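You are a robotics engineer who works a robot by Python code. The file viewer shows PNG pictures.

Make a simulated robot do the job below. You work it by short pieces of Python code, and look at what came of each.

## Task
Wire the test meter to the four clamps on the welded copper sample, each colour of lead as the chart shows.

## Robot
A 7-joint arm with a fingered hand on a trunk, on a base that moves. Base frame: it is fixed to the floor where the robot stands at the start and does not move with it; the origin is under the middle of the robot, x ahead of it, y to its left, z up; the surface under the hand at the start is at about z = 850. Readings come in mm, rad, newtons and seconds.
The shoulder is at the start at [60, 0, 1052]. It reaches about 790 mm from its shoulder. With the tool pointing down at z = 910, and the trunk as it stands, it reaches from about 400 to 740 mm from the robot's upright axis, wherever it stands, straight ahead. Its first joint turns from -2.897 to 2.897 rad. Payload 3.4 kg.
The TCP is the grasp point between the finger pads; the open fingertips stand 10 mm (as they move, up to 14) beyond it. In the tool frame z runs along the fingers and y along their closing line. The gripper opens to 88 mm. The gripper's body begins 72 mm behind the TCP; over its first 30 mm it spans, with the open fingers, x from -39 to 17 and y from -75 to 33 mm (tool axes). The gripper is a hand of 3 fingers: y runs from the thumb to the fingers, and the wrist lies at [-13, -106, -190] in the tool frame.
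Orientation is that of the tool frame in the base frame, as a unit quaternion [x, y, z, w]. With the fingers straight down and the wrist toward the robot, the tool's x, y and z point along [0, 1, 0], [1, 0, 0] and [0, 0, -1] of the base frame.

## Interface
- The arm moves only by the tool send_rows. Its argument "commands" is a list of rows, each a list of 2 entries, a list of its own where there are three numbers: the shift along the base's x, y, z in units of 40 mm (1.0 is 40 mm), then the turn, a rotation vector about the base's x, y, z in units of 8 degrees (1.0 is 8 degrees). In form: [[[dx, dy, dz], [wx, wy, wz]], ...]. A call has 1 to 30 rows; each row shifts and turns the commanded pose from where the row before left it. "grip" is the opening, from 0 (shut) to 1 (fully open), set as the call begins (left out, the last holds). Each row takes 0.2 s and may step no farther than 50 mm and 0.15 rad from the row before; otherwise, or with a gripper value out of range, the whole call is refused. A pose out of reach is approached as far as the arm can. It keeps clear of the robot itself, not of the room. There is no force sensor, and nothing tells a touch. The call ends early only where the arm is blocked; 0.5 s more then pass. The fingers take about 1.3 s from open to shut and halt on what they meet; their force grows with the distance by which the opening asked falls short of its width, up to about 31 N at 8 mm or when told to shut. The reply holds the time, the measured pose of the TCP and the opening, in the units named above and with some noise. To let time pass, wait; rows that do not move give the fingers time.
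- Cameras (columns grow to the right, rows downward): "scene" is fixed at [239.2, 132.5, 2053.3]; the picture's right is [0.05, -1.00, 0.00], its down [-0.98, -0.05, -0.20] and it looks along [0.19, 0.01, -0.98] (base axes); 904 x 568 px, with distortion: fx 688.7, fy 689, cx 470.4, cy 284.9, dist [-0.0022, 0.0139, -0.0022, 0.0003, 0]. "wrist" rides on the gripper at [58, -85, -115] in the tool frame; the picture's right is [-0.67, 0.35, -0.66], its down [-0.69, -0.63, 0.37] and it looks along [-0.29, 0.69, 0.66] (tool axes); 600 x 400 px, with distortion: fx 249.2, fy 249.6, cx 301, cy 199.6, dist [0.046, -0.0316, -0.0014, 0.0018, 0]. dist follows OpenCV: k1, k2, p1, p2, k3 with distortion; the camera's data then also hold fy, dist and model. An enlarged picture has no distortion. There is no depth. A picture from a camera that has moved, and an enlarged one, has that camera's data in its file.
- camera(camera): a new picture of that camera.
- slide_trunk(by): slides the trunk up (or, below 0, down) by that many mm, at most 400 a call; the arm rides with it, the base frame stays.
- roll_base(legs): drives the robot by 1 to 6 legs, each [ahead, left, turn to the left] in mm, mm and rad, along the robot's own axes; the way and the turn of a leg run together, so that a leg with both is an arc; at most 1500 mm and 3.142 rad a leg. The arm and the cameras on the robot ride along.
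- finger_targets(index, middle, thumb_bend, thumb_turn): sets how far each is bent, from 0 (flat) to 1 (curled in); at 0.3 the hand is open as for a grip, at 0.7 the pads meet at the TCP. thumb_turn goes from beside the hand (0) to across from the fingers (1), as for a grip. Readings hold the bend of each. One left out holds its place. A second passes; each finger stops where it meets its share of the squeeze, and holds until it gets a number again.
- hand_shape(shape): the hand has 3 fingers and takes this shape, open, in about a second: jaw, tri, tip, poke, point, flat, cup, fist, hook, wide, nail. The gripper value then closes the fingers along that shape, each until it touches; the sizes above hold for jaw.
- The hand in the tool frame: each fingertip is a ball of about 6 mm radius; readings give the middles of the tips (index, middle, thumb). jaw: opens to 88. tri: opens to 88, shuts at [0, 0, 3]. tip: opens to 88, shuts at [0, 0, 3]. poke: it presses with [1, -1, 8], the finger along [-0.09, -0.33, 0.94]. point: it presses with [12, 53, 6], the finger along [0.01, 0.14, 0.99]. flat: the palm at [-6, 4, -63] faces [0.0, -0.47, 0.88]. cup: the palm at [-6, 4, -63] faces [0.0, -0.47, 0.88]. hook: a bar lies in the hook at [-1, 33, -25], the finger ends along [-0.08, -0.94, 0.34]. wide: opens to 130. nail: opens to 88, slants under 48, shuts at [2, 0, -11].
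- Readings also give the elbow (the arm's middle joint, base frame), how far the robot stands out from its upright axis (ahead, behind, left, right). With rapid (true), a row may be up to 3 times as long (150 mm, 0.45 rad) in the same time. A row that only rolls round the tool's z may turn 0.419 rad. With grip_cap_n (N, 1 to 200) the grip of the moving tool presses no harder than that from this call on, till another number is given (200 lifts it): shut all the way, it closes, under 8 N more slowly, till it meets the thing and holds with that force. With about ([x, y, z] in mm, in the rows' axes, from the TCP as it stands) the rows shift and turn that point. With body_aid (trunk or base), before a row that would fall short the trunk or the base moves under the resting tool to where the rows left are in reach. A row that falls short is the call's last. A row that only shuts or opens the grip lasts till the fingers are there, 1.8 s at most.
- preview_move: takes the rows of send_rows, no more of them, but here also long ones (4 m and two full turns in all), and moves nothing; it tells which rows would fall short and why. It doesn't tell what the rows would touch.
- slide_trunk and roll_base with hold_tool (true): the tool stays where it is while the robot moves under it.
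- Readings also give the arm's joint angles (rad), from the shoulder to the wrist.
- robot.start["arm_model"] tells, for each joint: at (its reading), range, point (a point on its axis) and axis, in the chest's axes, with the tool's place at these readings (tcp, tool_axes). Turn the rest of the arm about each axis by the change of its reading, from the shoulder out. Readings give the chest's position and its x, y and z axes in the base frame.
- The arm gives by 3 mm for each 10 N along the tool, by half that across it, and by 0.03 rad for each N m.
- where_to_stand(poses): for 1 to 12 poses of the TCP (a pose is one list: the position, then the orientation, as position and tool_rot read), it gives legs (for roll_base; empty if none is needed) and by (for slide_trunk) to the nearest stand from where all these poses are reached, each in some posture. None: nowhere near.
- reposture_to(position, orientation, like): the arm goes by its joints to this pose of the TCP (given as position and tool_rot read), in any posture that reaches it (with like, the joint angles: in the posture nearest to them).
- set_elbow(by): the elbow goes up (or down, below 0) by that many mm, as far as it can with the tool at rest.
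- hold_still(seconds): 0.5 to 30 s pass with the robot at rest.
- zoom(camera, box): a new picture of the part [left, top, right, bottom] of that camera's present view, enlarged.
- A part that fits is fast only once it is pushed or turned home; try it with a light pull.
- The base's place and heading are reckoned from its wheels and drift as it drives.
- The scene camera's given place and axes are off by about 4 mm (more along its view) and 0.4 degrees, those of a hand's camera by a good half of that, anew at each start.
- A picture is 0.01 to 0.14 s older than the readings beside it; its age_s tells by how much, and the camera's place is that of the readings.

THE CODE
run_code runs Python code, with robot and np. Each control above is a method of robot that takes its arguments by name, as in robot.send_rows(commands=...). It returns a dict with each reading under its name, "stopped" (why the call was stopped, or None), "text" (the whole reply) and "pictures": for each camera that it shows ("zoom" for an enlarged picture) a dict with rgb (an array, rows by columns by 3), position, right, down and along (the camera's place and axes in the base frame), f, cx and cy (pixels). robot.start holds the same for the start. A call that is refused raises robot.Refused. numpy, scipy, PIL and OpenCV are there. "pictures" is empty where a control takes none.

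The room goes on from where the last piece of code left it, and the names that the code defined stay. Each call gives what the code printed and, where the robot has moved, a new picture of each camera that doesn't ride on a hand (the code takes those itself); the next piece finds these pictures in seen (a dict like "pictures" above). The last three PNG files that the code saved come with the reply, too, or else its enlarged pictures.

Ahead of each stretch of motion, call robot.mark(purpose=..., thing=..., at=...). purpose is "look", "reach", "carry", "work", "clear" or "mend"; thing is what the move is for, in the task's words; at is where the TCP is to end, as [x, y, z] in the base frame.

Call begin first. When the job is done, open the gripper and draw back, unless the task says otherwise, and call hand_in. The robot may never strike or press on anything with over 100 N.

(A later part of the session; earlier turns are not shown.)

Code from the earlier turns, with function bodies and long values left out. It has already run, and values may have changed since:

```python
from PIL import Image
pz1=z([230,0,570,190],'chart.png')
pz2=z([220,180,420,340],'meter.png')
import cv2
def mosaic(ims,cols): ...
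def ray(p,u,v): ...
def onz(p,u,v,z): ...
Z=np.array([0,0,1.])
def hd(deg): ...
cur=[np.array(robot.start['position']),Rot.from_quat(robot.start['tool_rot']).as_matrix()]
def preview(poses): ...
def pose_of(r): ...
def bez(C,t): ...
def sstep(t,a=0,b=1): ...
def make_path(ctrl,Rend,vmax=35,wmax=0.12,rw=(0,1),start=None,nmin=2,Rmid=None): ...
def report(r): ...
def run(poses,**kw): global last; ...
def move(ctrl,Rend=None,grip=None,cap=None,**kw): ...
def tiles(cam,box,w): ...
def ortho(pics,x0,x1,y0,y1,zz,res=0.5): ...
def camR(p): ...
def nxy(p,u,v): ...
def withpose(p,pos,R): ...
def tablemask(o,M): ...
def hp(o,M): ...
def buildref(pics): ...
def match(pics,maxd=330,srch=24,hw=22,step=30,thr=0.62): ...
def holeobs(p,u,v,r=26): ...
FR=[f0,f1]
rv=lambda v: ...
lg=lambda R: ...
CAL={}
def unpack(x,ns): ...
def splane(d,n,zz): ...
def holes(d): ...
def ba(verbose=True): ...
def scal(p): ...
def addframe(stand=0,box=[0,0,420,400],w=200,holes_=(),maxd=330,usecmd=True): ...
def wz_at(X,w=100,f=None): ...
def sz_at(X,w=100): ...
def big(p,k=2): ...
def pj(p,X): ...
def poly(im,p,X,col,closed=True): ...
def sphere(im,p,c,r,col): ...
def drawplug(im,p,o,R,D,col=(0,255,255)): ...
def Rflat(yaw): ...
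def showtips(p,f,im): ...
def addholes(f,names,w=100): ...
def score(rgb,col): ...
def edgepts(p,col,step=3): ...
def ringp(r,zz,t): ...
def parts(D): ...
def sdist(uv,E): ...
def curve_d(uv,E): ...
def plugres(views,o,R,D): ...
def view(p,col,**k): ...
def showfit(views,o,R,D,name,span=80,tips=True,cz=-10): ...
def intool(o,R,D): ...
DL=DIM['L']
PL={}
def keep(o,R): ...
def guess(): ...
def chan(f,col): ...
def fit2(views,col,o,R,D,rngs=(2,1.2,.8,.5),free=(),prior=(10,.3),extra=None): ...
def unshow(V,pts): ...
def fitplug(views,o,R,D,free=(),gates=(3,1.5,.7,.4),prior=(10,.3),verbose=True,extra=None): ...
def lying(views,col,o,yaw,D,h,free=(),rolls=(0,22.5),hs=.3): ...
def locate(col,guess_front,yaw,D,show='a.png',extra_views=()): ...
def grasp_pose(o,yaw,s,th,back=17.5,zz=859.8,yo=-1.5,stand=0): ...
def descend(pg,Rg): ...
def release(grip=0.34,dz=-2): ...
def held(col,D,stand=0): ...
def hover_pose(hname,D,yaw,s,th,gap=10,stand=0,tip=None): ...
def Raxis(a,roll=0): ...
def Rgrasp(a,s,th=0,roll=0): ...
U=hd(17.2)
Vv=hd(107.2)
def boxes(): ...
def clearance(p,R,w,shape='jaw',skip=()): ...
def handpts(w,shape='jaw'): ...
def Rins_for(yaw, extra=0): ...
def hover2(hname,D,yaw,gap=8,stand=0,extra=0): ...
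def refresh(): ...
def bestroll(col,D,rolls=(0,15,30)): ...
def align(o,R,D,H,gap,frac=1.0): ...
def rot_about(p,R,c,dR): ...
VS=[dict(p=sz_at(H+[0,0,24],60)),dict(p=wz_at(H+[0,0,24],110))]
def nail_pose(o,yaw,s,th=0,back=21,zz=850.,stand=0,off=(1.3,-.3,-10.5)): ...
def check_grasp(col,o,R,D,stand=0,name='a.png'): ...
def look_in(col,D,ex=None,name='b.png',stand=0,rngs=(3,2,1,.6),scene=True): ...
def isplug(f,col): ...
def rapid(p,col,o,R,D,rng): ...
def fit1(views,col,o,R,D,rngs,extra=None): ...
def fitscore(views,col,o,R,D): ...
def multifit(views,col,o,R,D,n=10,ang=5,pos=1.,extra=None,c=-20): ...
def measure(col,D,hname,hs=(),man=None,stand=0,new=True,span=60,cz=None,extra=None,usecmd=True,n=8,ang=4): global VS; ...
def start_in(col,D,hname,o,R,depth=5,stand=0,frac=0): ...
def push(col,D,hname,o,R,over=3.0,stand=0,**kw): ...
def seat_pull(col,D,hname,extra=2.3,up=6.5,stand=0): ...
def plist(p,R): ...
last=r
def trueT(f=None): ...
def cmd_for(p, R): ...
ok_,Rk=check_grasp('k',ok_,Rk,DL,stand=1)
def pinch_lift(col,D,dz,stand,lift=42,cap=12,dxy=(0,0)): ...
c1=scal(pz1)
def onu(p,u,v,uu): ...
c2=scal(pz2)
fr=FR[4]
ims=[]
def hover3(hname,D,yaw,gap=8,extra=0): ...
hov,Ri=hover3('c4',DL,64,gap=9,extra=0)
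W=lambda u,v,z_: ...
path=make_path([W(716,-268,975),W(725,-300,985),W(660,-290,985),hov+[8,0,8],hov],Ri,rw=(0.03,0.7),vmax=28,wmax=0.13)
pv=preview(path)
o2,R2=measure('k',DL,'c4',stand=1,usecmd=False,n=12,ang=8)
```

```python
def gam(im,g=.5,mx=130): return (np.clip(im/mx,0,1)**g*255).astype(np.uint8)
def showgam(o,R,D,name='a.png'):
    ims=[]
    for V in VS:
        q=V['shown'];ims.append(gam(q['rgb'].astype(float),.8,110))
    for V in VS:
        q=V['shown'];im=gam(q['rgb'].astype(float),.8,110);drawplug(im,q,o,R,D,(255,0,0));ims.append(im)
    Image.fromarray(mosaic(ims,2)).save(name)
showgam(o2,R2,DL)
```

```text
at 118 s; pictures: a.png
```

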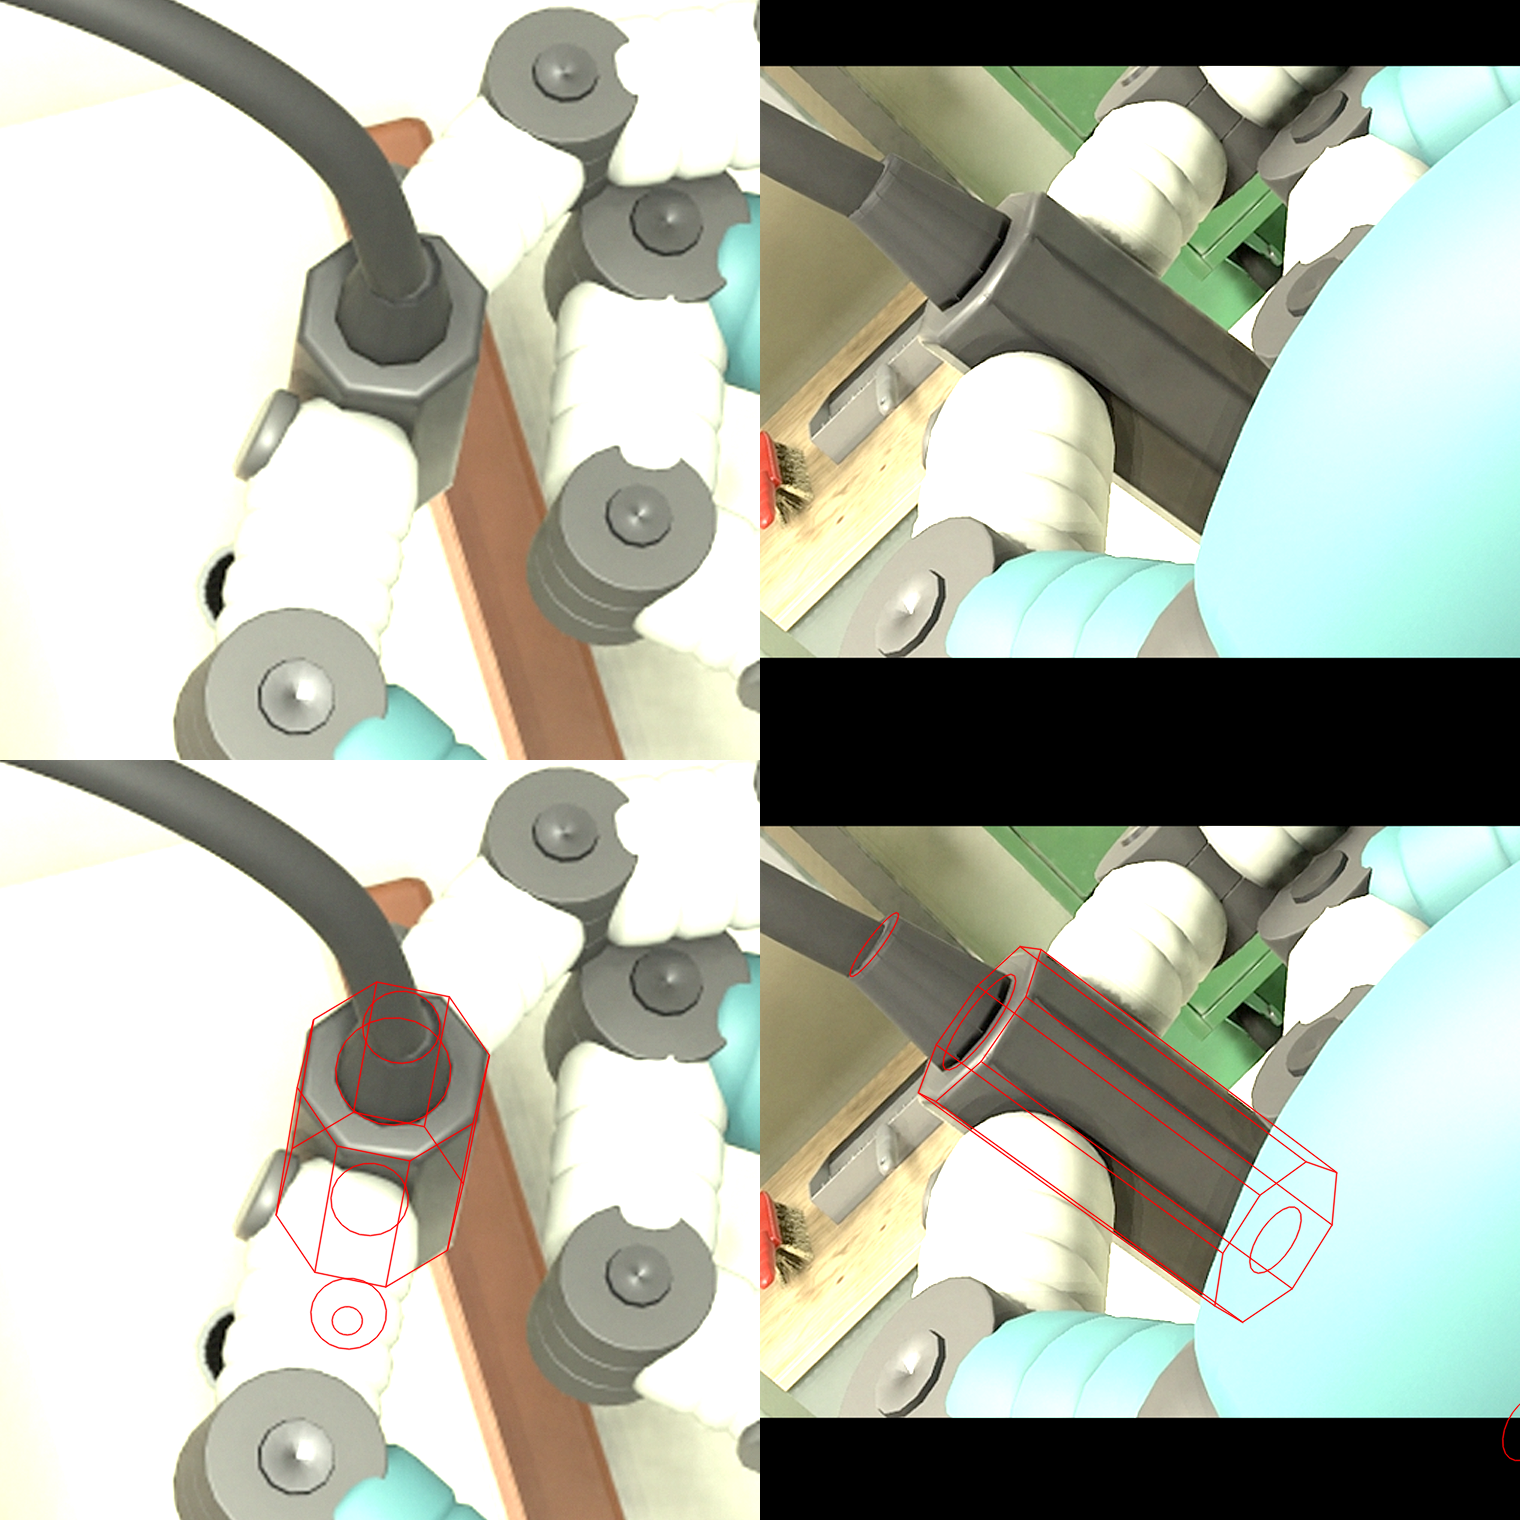

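```python
man=[dict(base=[(335,322),(380,364),(448,322),(430,352)],top=[(370,288),(402,303),(436,283)],body=[(449,488),(466,405),(485,322)]),
     dict(top=[(851,215),(892,153)],base=[(946,308),(1008,216)],body=[(922,341),(965,374),(1112,478),(1202,542),(1047,194),(1270,370)])]
o2,R2=measure('k',DL,'c4',stand=1,new=False,man=man,n=2)
pn,Rn=align(o2,R2,DL,CAL['H']['c4'],3.0,frac=.8)
print(clearance(pn-[0,0,12],Rn,10,'nail'))
r=move([pn+[0,0,3],pn],Rn,vmax=8,wmax=.07,nmin=3)
o2,R2=measure('k',DL,'c4',stand=1,usecmd=False,n=6,ang=3);showgam(o2,R2,DL)
```

```text
scores [85, 85] tip spread [0.0]
o [613.61 -81.55 951.94] axis [-0.023, -0.133, -0.991] tip [612.93 -85.54 922.32] sd [0.15 0.07 0.05] [(67, 0.16), (4, 0.06), (3, 0.05), (3, 0.13), (29, 0.14), (2, 0.05), (2, 0.11), (6, 0.16)] {}
TIP-HOLE [-1.43 -5.73 10.73] front-hole [-0.75 -1.74 40.35] in tool [-19.04  -0.37 -14.2 ] [-0.989, 0.027, -0.144]
   tip along -22.0 off [ 0.31 10.26 -0.27]   tip along -21.1 off [ -0.16 -10.96  -0.95]
tip-hole [-1.43 -5.73 10.73] lean 7.8 shift [ 0.54  0.49 -6.13]
{'c1': (240.5, 'thb1.0'), 'c2': (152.2, 'thb1.0'), 'c3': (59.8, 'thb1.0'), 'c4': (16.6, 'thb3.4'), 'cu': (51.8, 'body0.6'), 'base': (49.4, 'body1.4'), 'meter': (344.1, 'thb1.0'), 'table': (26.8, 'body3.0')}
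t 119.4 pos [620.6 -66.3 966.2] err [-0.54  1.14  1.79] roterr(deg) [-0.18  0.26 -0.11] w 9.7 stopped None
  tips [[3.0, 9.3, -11.3], [-6.9, -2.7, -48.0], [1.7, -11.9, -12.1]] q [0.37, 0.815, -0.325, 2.007, -0.703, -1.548, 2.059]
scene [ 0.28 -0.14 -1.02  2.93 -1.63 -4.97] tz 849.21+-0.20 zc 911.60 zm 930.00+-5.00 mount [0.15 1.46 1.19 0.47 0.16 0.52] sd [0.17 0.27 0.16 0.63 0.55 0.58] nom [-0.66  0.29  1.    1.49  1.87 -0.31] stands [ 0.39  1.34 -6.01]
 true-cmd [-0.26  0.93  0.4 ] [-0.23  0.21 -0.05] true-meas [ 0.28 -0.21 -1.39] [-0.04 -0.05  0.06] true-pic [-0.76  0.79  0.36] [-0.09  0.05 -0.01] med 0.05 187 {}
scores [83, 59, 51, 50, 46, 44] tip spread [2.6, 3.2, 1.6, 1.7, 2.1]
o [615.52 -79.67 944.4 ] axis [0.012, -0.041, -0.999] tip [615.88 -80.9  914.53] sd [0.26 0.14 0.16] [(43, 0.08), (35, 0.08)] {}
TIP-HOLE [ 1.53 -1.08  2.92] front-hole [ 1.17  0.14 32.8 ] in tool [-18.88   0.32 -14.3 ] [-0.988, 0.048, -0.147]
   tip along -21.6 off [ 0.51 10.02 -0.17]   tip along -21.2 off [ -0.41 -11.2   -0.91]
at 119 s; pictures: scene, b.png, a.png
```

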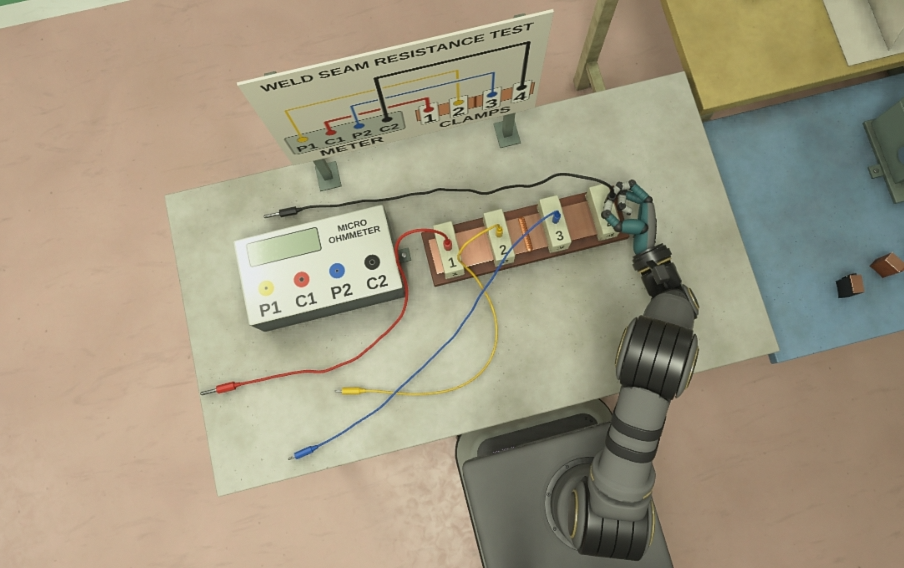

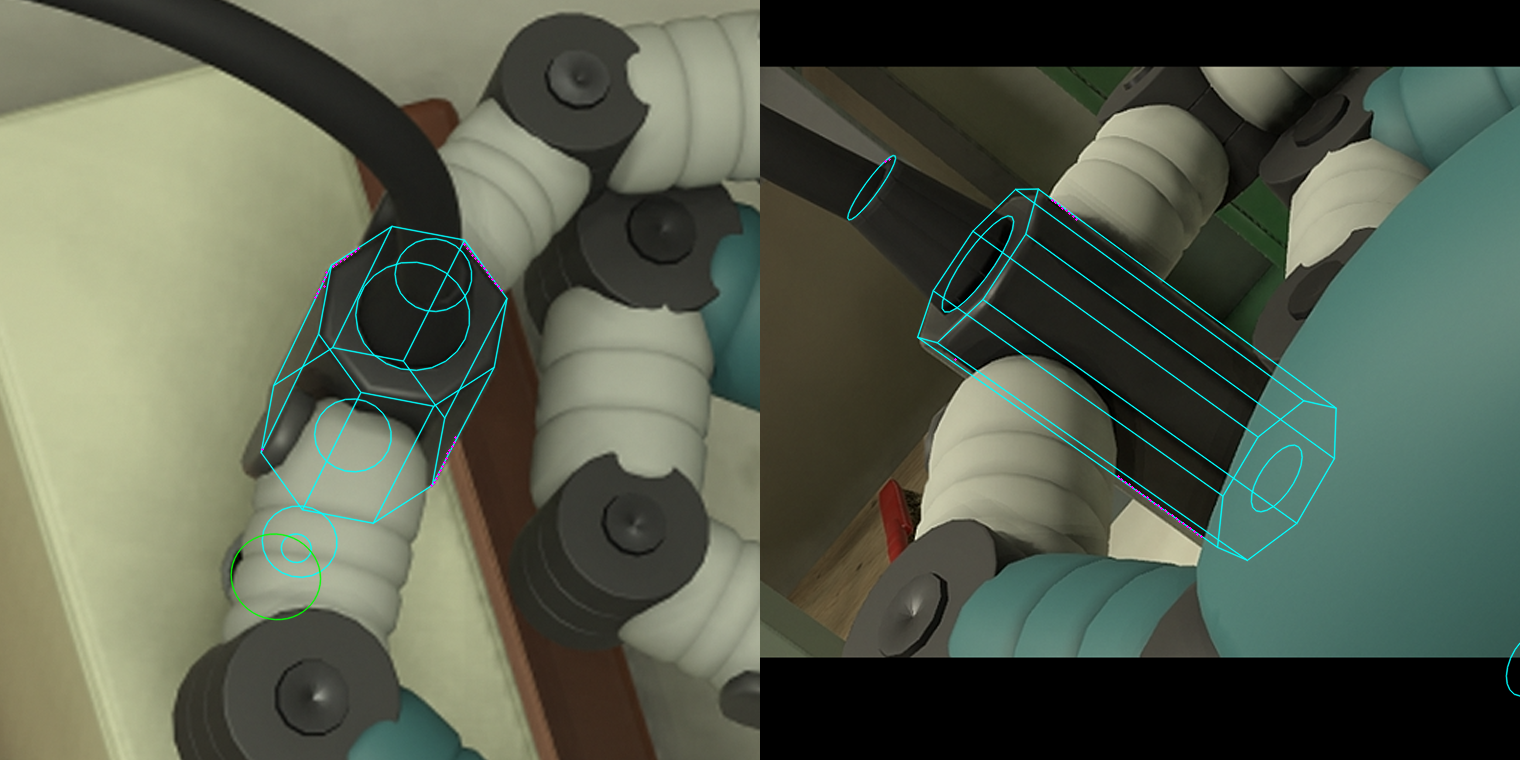

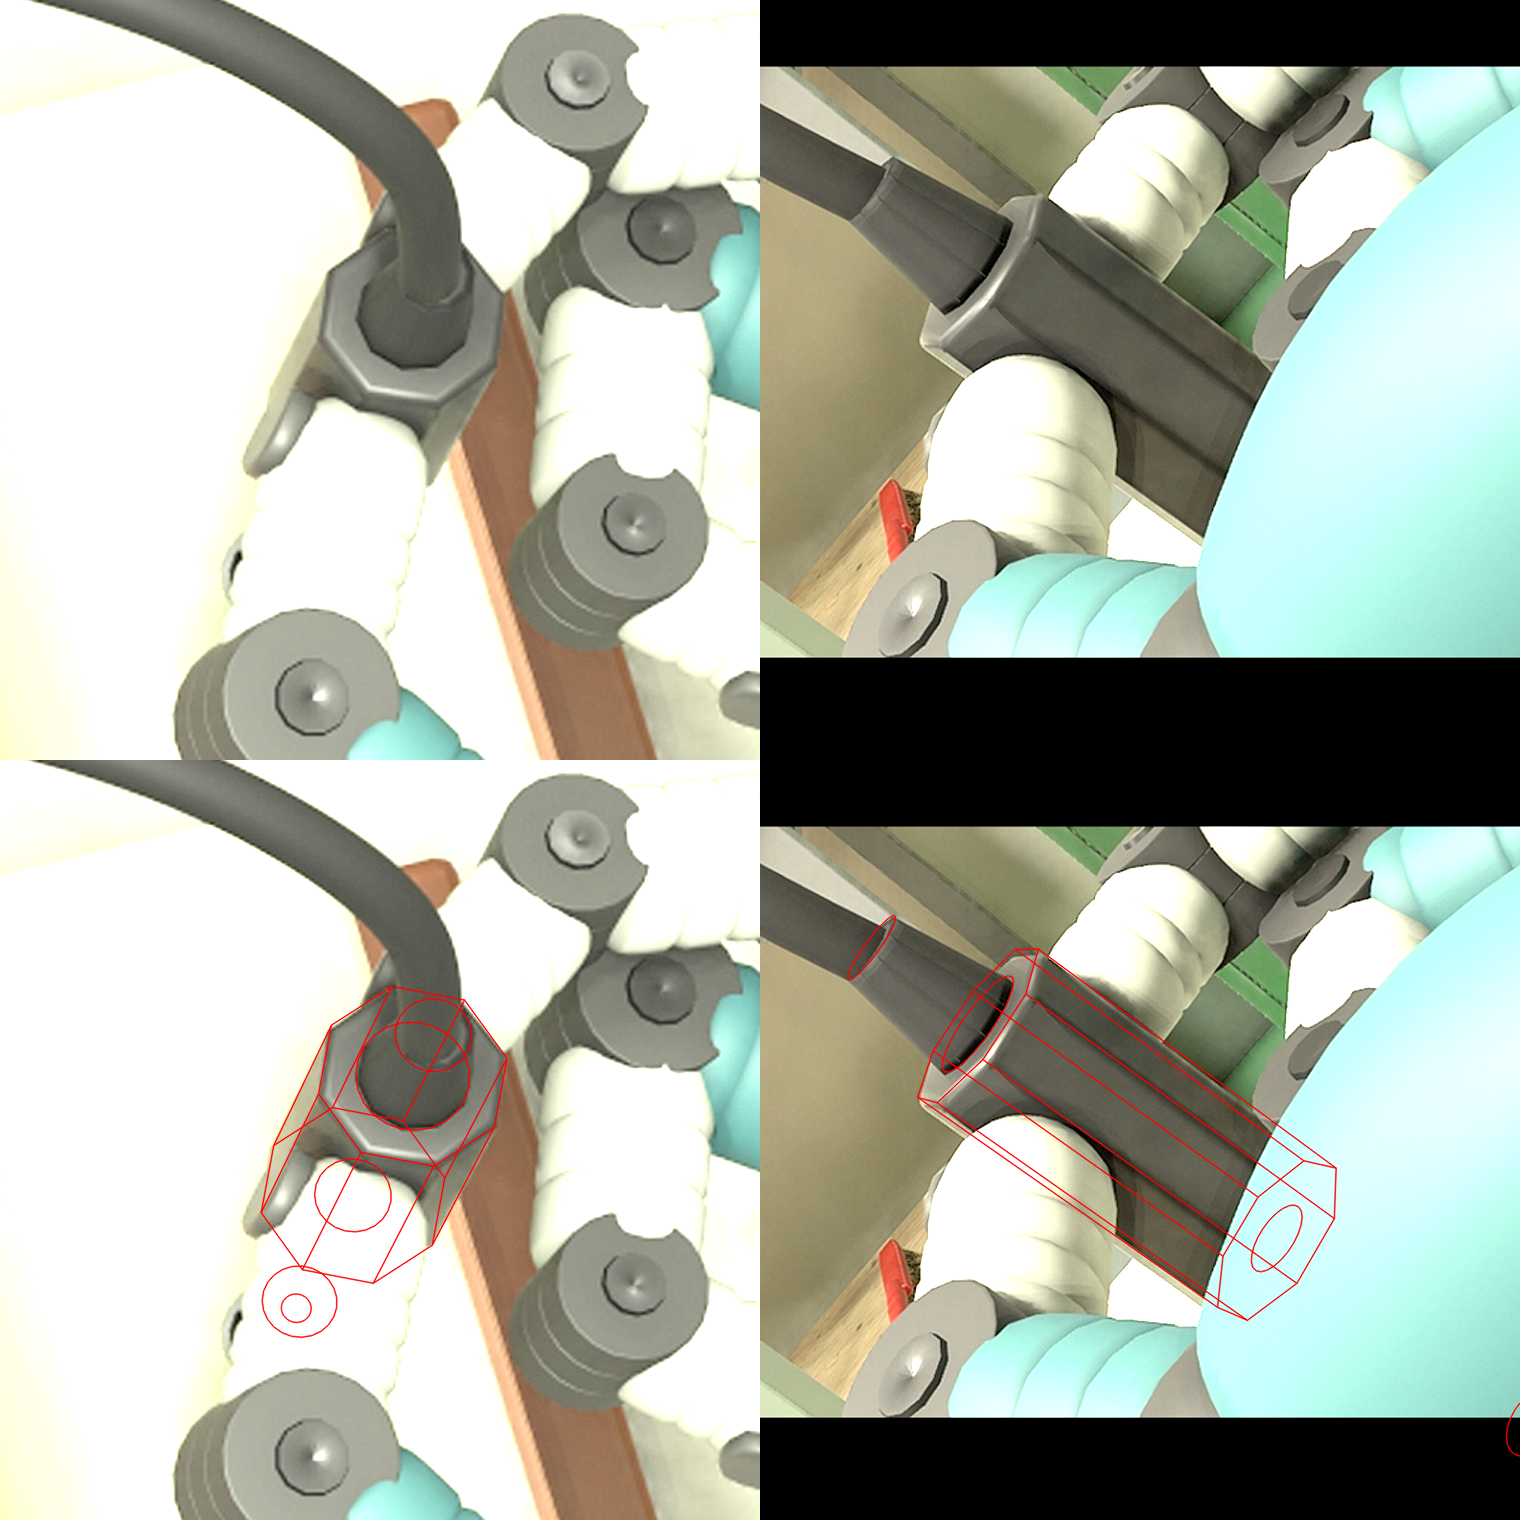

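```python
def manfit(D,hname,man,dark=True):
    o,R=guess()
    for V,m in zip(VS,man): V['man']={k:unshow(V,v) for k,v in m.items()};V['E']=V['E0']=np.zeros((0,2))
    o,R,_=fitplug(VS,o,R,D,gates=(1,1));keep(o,R);H=CAL['H'][hname]
    print('TIP-HOLE',o+R[:,2]*D['pl']-H,'front-hole',o-H,'in tool',PL['o'],np.round(PL['R'][:,2],3).tolist())
    ims=[]
    for V in VS:
        q=V['shown'];im=gam(q['rgb'].astype(float),.8,130) if dark else q['rgb'].copy();drawplug(im,q,o,R,D,(255,0,0) if dark else (0,255,255));ims.append(im)
    Image.fromarray(mosaic(ims,2)).save('a.png');return o,R
man=[dict(base=[(357,318),(385,362),(440,360),(468,325)],top=[(408,300),(440,311),(470,288)],rear=[(324,340),(366,392),(436,403),(492,365),(501,300)],body=[(270,390),(300,322),(432,485),(455,442)]),
     dict(top=[(850,217),(892,157)],base=[(945,313),(1006,220)],body=[(921,343),(965,378),(1118,484),(1203,542),(1046,198),(1270,371)])]
o2,R2=manfit(DL,'c4',man)
```

```text
o [614.94 -79.34 944.38] axis [-0.004, -0.032, -0.999] tip [614.83 -80.29 914.49] sd [0.13 0.07 0.05] [(4, 0.19), (3, 0.08), (5, 0.06), (4, 0.11), (2, 0.09), (2, 0.12), (6, 0.2)] {}
TIP-HOLE [ 0.49 -0.48  2.89] front-hole [ 0.59  0.48 32.77] in tool [-18.92  -0.34 -14.26] [-0.989, 0.03, -0.146]
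at 119 s; pictures: a.png
```

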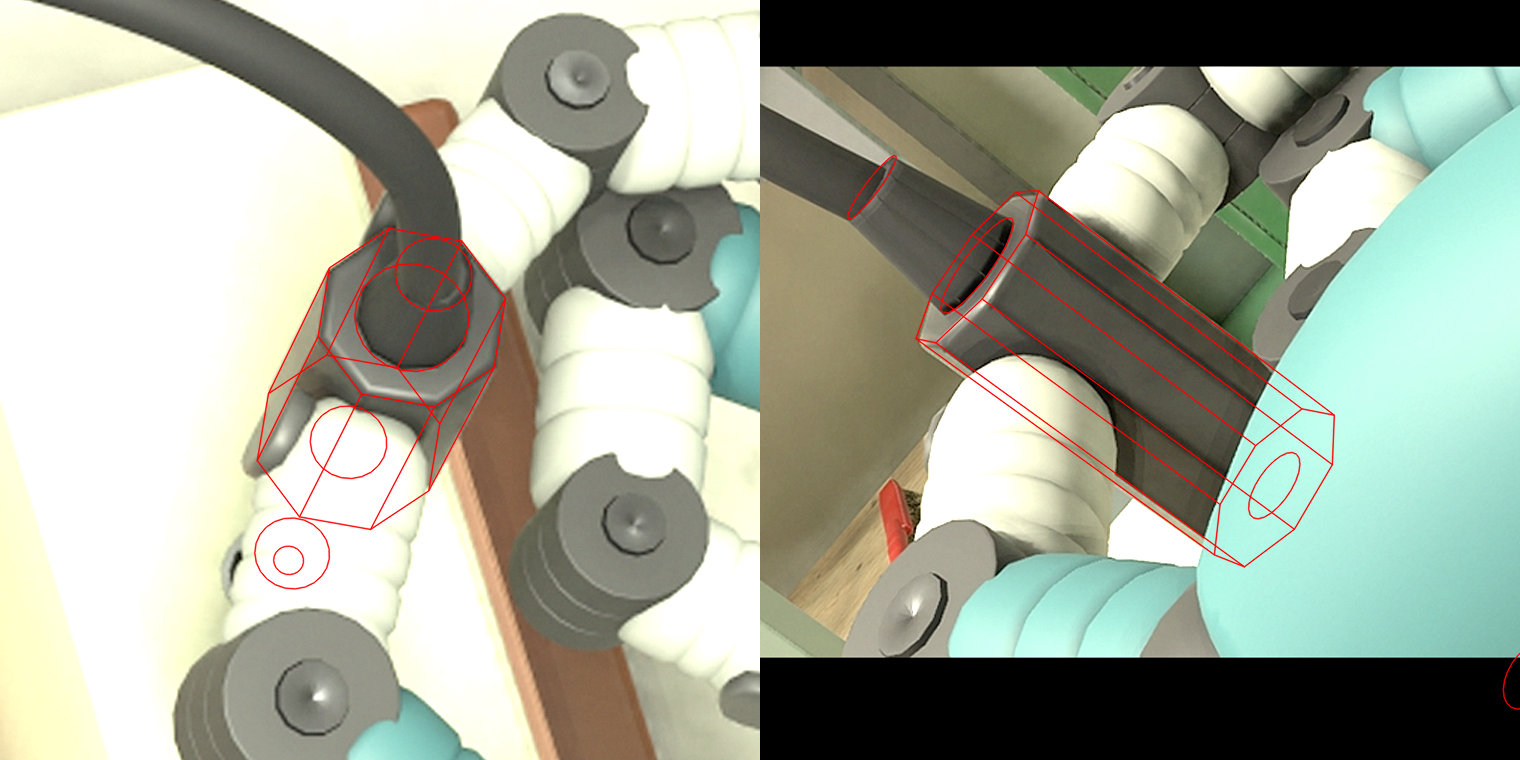

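```python
robot.mark(purpose='work',thing='black plug into clamp 4',at=list(map(float,cur[0]-[0,0,33])))
_m=measure
def measure_k(hname,stand,**kw):
    o,R=measure('k',DL,hname,stand=stand,usecmd=False,n=1,**kw);return o,R
pn,Rn=align(o2,R2,DL,CAL['H']['c4'],1.0,frac=0)
run([(pn+[0,0,.3],Rn),(pn-[0,0,.8],Rn)]+[(pn+[0,-.25*t,-1-7*t],Rn) for t in (.35,.75,1)])
o2,R2=measure_k('c4',1)
```

```text
tip-hole [ 0.49 -0.48  2.89] lean 1.8 shift [-0.48  0.51 -1.89]
t 120.9 pos [621.2 -67.  956.5] err [0.55 0.18 1.98] roterr(deg) [-0.18  0.26 -0.11] w 9.7 stopped None
  tips [[3.0, 9.3, -11.3], [-6.9, -2.7, -48.0], [1.7, -11.9, -12.1]] q [0.377, 0.848, -0.316, 1.993, -0.696, -1.562, 2.046]
scene [ 0.2  -0.07 -1.03  2.86 -1.67 -4.93] tz 849.21+-0.19 zc 911.60 zm 930.00+-5.00 mount [0.12 1.45 1.17 0.51 0.16 0.49] sd [0.16 0.27 0.16 0.62 0.54 0.58] nom [-0.68  0.28  0.98  1.52  1.86 -0.3 ] stands [ 0.34  1.49 -6.07]
 true-cmd [-0.15  0.64  0.57] [-0.15  0.22 -0.05] true-meas [-0.7   0.46 -1.41] [ 0.03 -0.04  0.06] true-pic [0.41 0.64 0.75] [-0.01  0.   -0.03] med 0.06 188 {}
scores [105] tip spread []
o [614.73 -79.42 934.59] axis [-0.0, -0.036, -0.999] tip [614.71 -80.5  904.71] sd [0.27 0.13 0.12] [(51, 0.09), (68, 0.12)] {}
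TIP-HOLE [ 0.37 -0.68 -6.89] front-hole [ 0.39  0.4  22.99] in tool [-18.95  -0.05 -14.35] [-0.988, 0.036, -0.149]
   tip along -21.8 off [ 0.4  10.13 -0.21]   tip along -21.2 off [ -0.26 -11.09  -0.91]
at 121 s; pictures: scene, b.png
```

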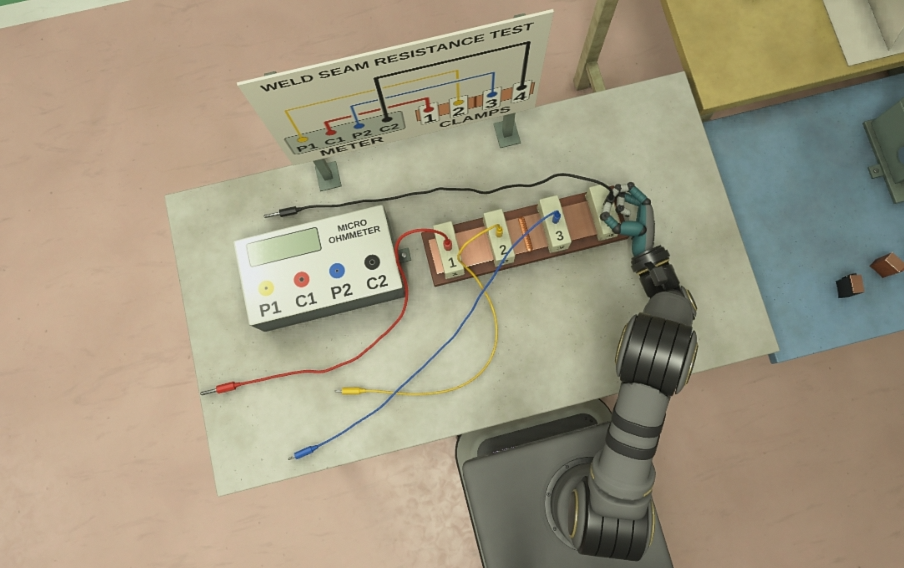

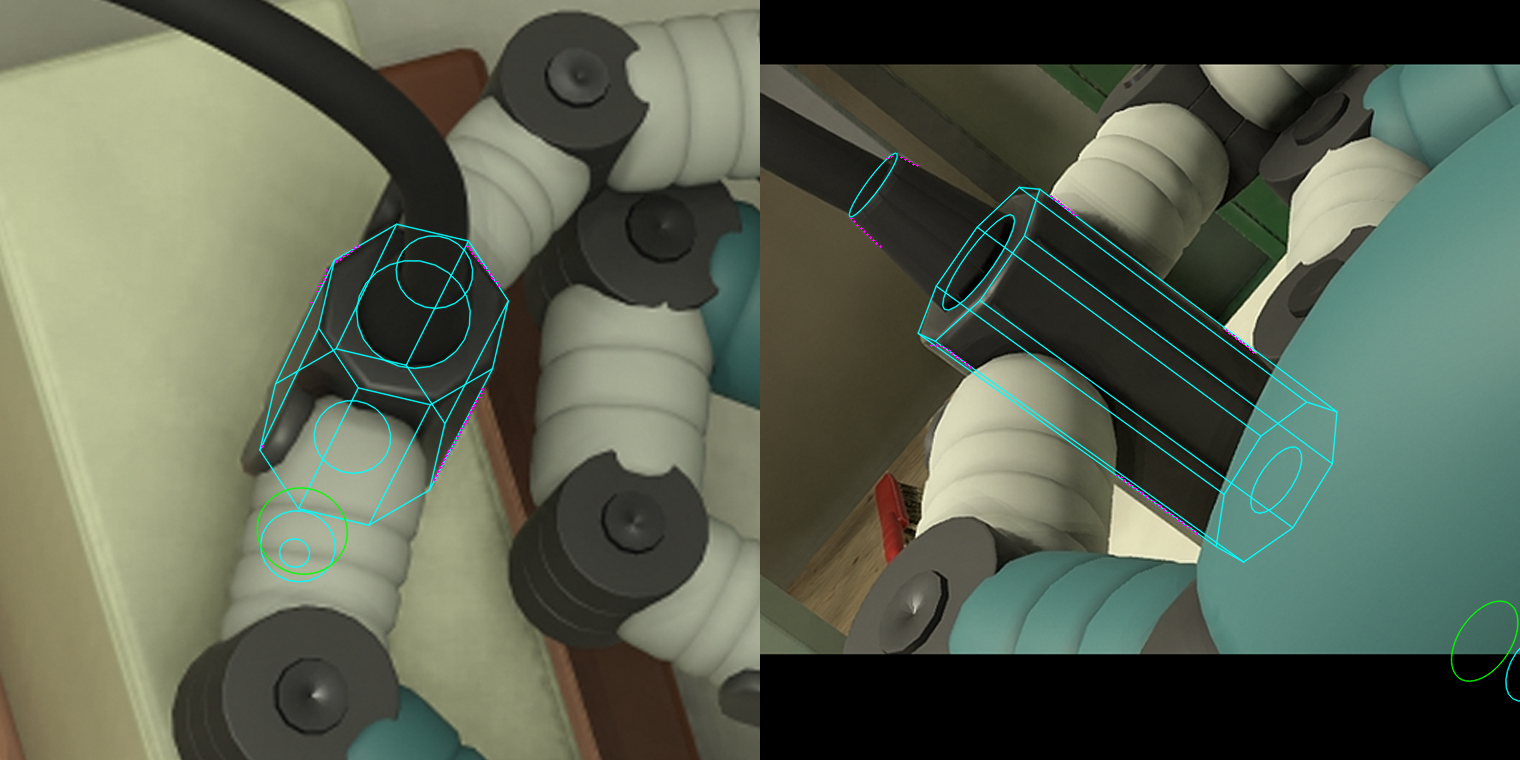

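```python
def push_level(o,R,hname,dth,over,back=21.5):
    sp_,sR_=CAL['stand'][FR[-1]['stand']];H=CAL['H'][hname]
    p0,R0_=cur[0].copy(),cur[1].copy();c=p0+R0_@(PL['o']-back*PL['R'][:,2])
    dxy=sR_.T@(H-(o-back*R[:,2]));dxy[2]=0
    d=o[2]-H[2]+.4+over;n=max(4,int(d/4.)+2);w=np.ones(n);w[0]=.5;w[-1]=.3;w[-2]=.7
    ax=np.cross(Z,R0_[:,2]);ax/=np.linalg.norm(ax);path=[]
    for t in np.cumsum(w)/w.sum():
        k=min(1,t/.6);p,R_=rot_about(p0,R0_,c,rv(ax*np.radians(dth*k)));path.append((p+dxy*k-[0,0,d*t],R_))
    return path,rv(ax*np.radians(dth))
path,dR=push_level(o2,R2,'c4',8.0,4.0);print(clearance(path[-1][0]+[0,0,3],path[-1][1],10,'nail'))
Rb4=cur[1].copy();pin_t=PL['o']-21.5*PL['R'][:,2]
run(path,grip=0,grip_cap_n=16)
PL['R']=cur[1].T@Raxis([0,0,-1])@(Raxis(R2[:,2]).T@R2);PL['o']=pin_t+20.3*PL['R'][:,2]
o2,R2=measure('k',DL,'c4',stand=1,usecmd=False,n=6,ang=2);showgam(o2,R2,DL)
```

```text
{'c1': (238.8, 'thb1.0'), 'c2': (149.2, 'thb1.0'), 'c3': (50.9, 'thb1.0'), 'c4': (-0.2, 'mid1.4'), 'cu': (39.5, 'mid2.0'), 'base': (40.3, 'body0.6'), 'meter': (344.3, 'thb1.0'), 'table': (29.3, 'body3.0')}
t 122.9 pos [619.  -69.4 931.5] err [-1.16 -0.83  5.94] roterr(deg) [-0.07 -0.02 -0.06] w 7.6 stopped None
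  tips [[7.5, 7.8, -9.6], [-6.9, -2.7, -48.0], [5.2, -12.9, -11.3]] q [0.353, 0.86, -0.356, 1.991, -0.731, -1.487, 1.986]
scene [ 0.21 -0.1  -1.01  2.88 -1.66 -4.92] tz 849.21+-0.19 zc 911.61 zm 930.00+-5.00 mount [0.1  1.44 1.18 0.52 0.16 0.47] sd [0.16 0.27 0.16 0.62 0.54 0.57] nom [-0.71  0.29  1.01  1.53  1.88 -0.31] stands [ 0.38  1.53 -6.1 ]
 true-cmd [-0.52 -0.16  4.65] [-0.08 -0.1  -0.09] true-meas [ 0.63  0.67 -1.29] [-0.01 -0.08 -0.02] true-pic [-0.44 -0.84  0.89] [-0.07  0.04  0.  ] med 0.04 196 {}
scores [138, 123, 121, 121, 106, 106] tip spread [4.0, 4.0, 4.0, 5.5, 5.6]
o [613.94 -79.81 916.49] axis [0.024, -0.005, -1.0] tip [614.65 -79.97 886.6 ] sd [0.36 0.18 0.08] [(56, 0.15), (125, 0.11)] {}
TIP-HOLE [  0.32  -0.15 -25.01] front-hole [-0.4   0.01  4.88] in tool [-13.93  -0.95 -10.15] [-0.999, 0.039, 0.025]
   tip along -21.0 off [0.4  9.58 1.07]   tip along -19.6 off [ -0.46 -11.18  -0.67]
at 123 s; pictures: scene, b.png, a.png
```

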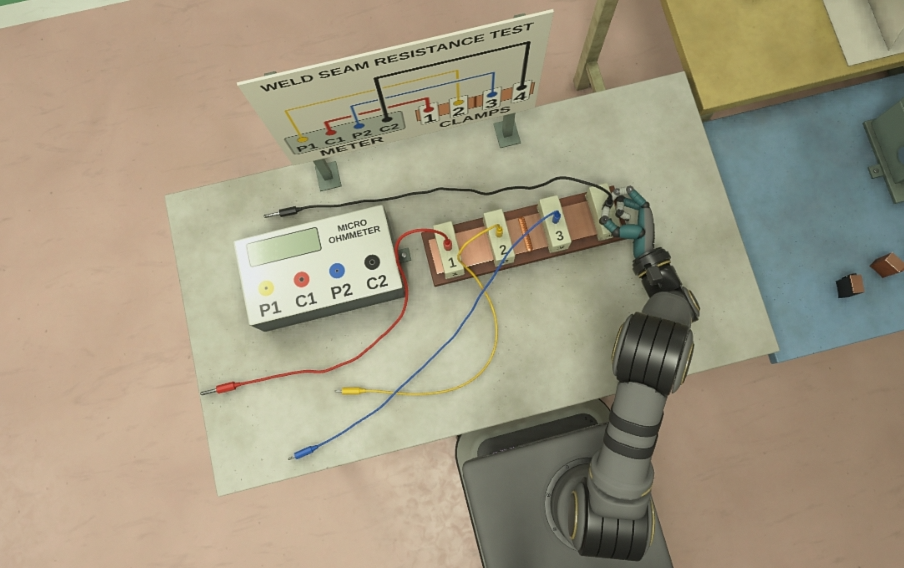

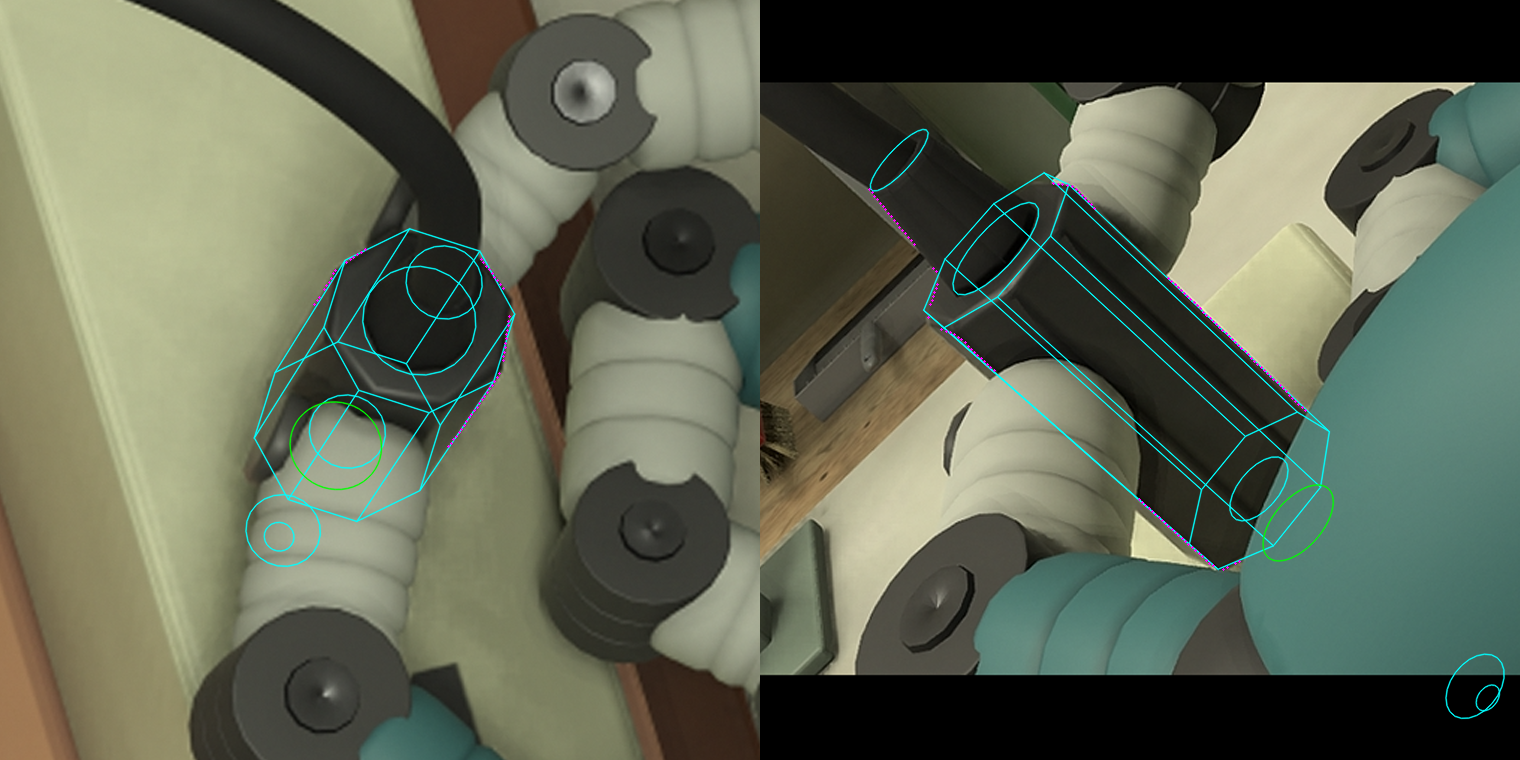

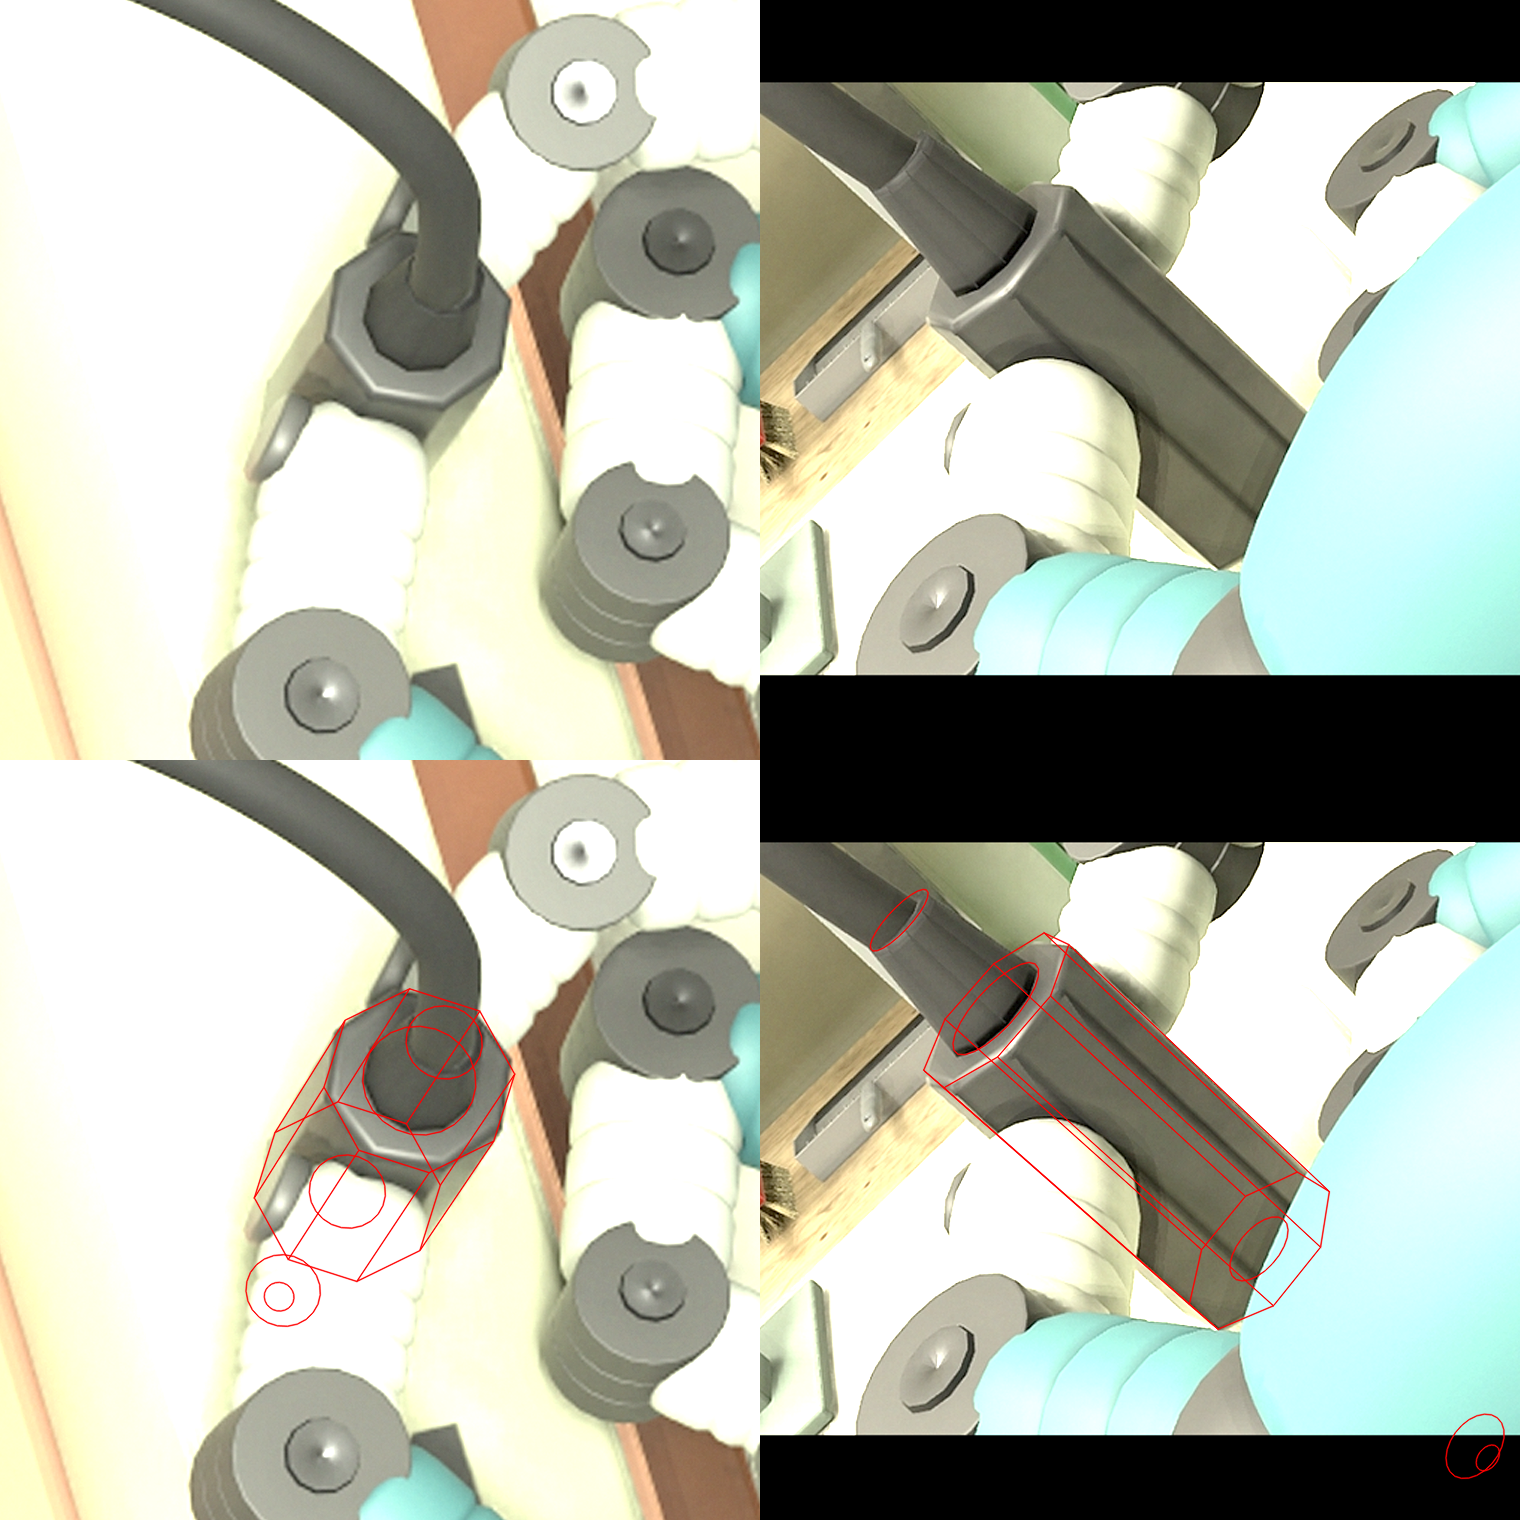

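```python
pin_t=PL['o']-20.3*PL['R'][:,2];Rw=R2.copy()
path,dR=push_level(o2,R2,'c4',6.0,1.0,back=20.3)
run(path)
sR1=CAL['stand'][1][1]
PL['R']=(sR1@cur[1]).T@Raxis([0,0,-1])@(Raxis(R2[:,2]).T@R2);PL['o']=pin_t+20.*PL['R'][:,2]
def inhole(hname):
    H=CAL['H'][hname]
    return lambda o,R:np.r_[(o[:2]-H[:2])/.25,R[:2,2]/.008]
o2,R2=measure('k',DL,'c4',stand=1,usecmd=False,n=4,ang=1,extra=inhole('c4'));showgam(o2,R2,DL)
```

```text
t 123.9 pos [620.3 -68.9 924.9] err [-0.41  0.45  6.69] roterr(deg) [-0.31 -0.32  0.15] w 8.4 stopped None
  tips [[3.2, 9.1, -10.0], [-6.9, -2.7, -48.0], [6.8, -13.1, -12.2]] q [0.298, 0.836, -0.415, 2.002, -0.754, -1.417, 1.963]
scene [ 0.21 -0.14 -0.99  2.91 -1.66 -4.92] tz 849.22+-0.19 zc 911.61 zm 930.00+-5.00 mount [0.09 1.44 1.17 0.51 0.21 0.45] sd [0.16 0.27 0.16 0.62 0.53 0.57] nom [-0.73  0.27  1.    1.49  1.93 -0.33] stands [ 0.43  1.47 -6.01]
 true-cmd [-0.33  0.38  6.32] [-0.22 -0.46  0.12] true-meas [ 0.08 -0.08 -0.37] [ 0.1  -0.13 -0.02] true-pic [ 0.87  0.15 -0.05] [-0.02  0.07  0.08] med 0.06 205 {}
scores [97, 94, 87, 65] tip spread [0.4, 4.7, 0.9]
o [614.1  -79.89 915.56] axis [0.026, -0.015, -1.0] tip [614.88 -80.34 885.67] sd [0.25 0.15 0.12] [(69, 0.1), (37, 0.25)] {}
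TIP-HOLE [  0.55  -0.52 -25.93] front-hole [-0.23 -0.08  3.95] in tool [-10.21  -1.75  -9.36] [-0.992, 0.039, 0.121]
   tip along -13.0 off [ 0.56 11.35  0.92]   tip along -17.7 off [ -0.5  -10.66  -0.71]
at 124 s; pictures: scene, b.png, a.png
```

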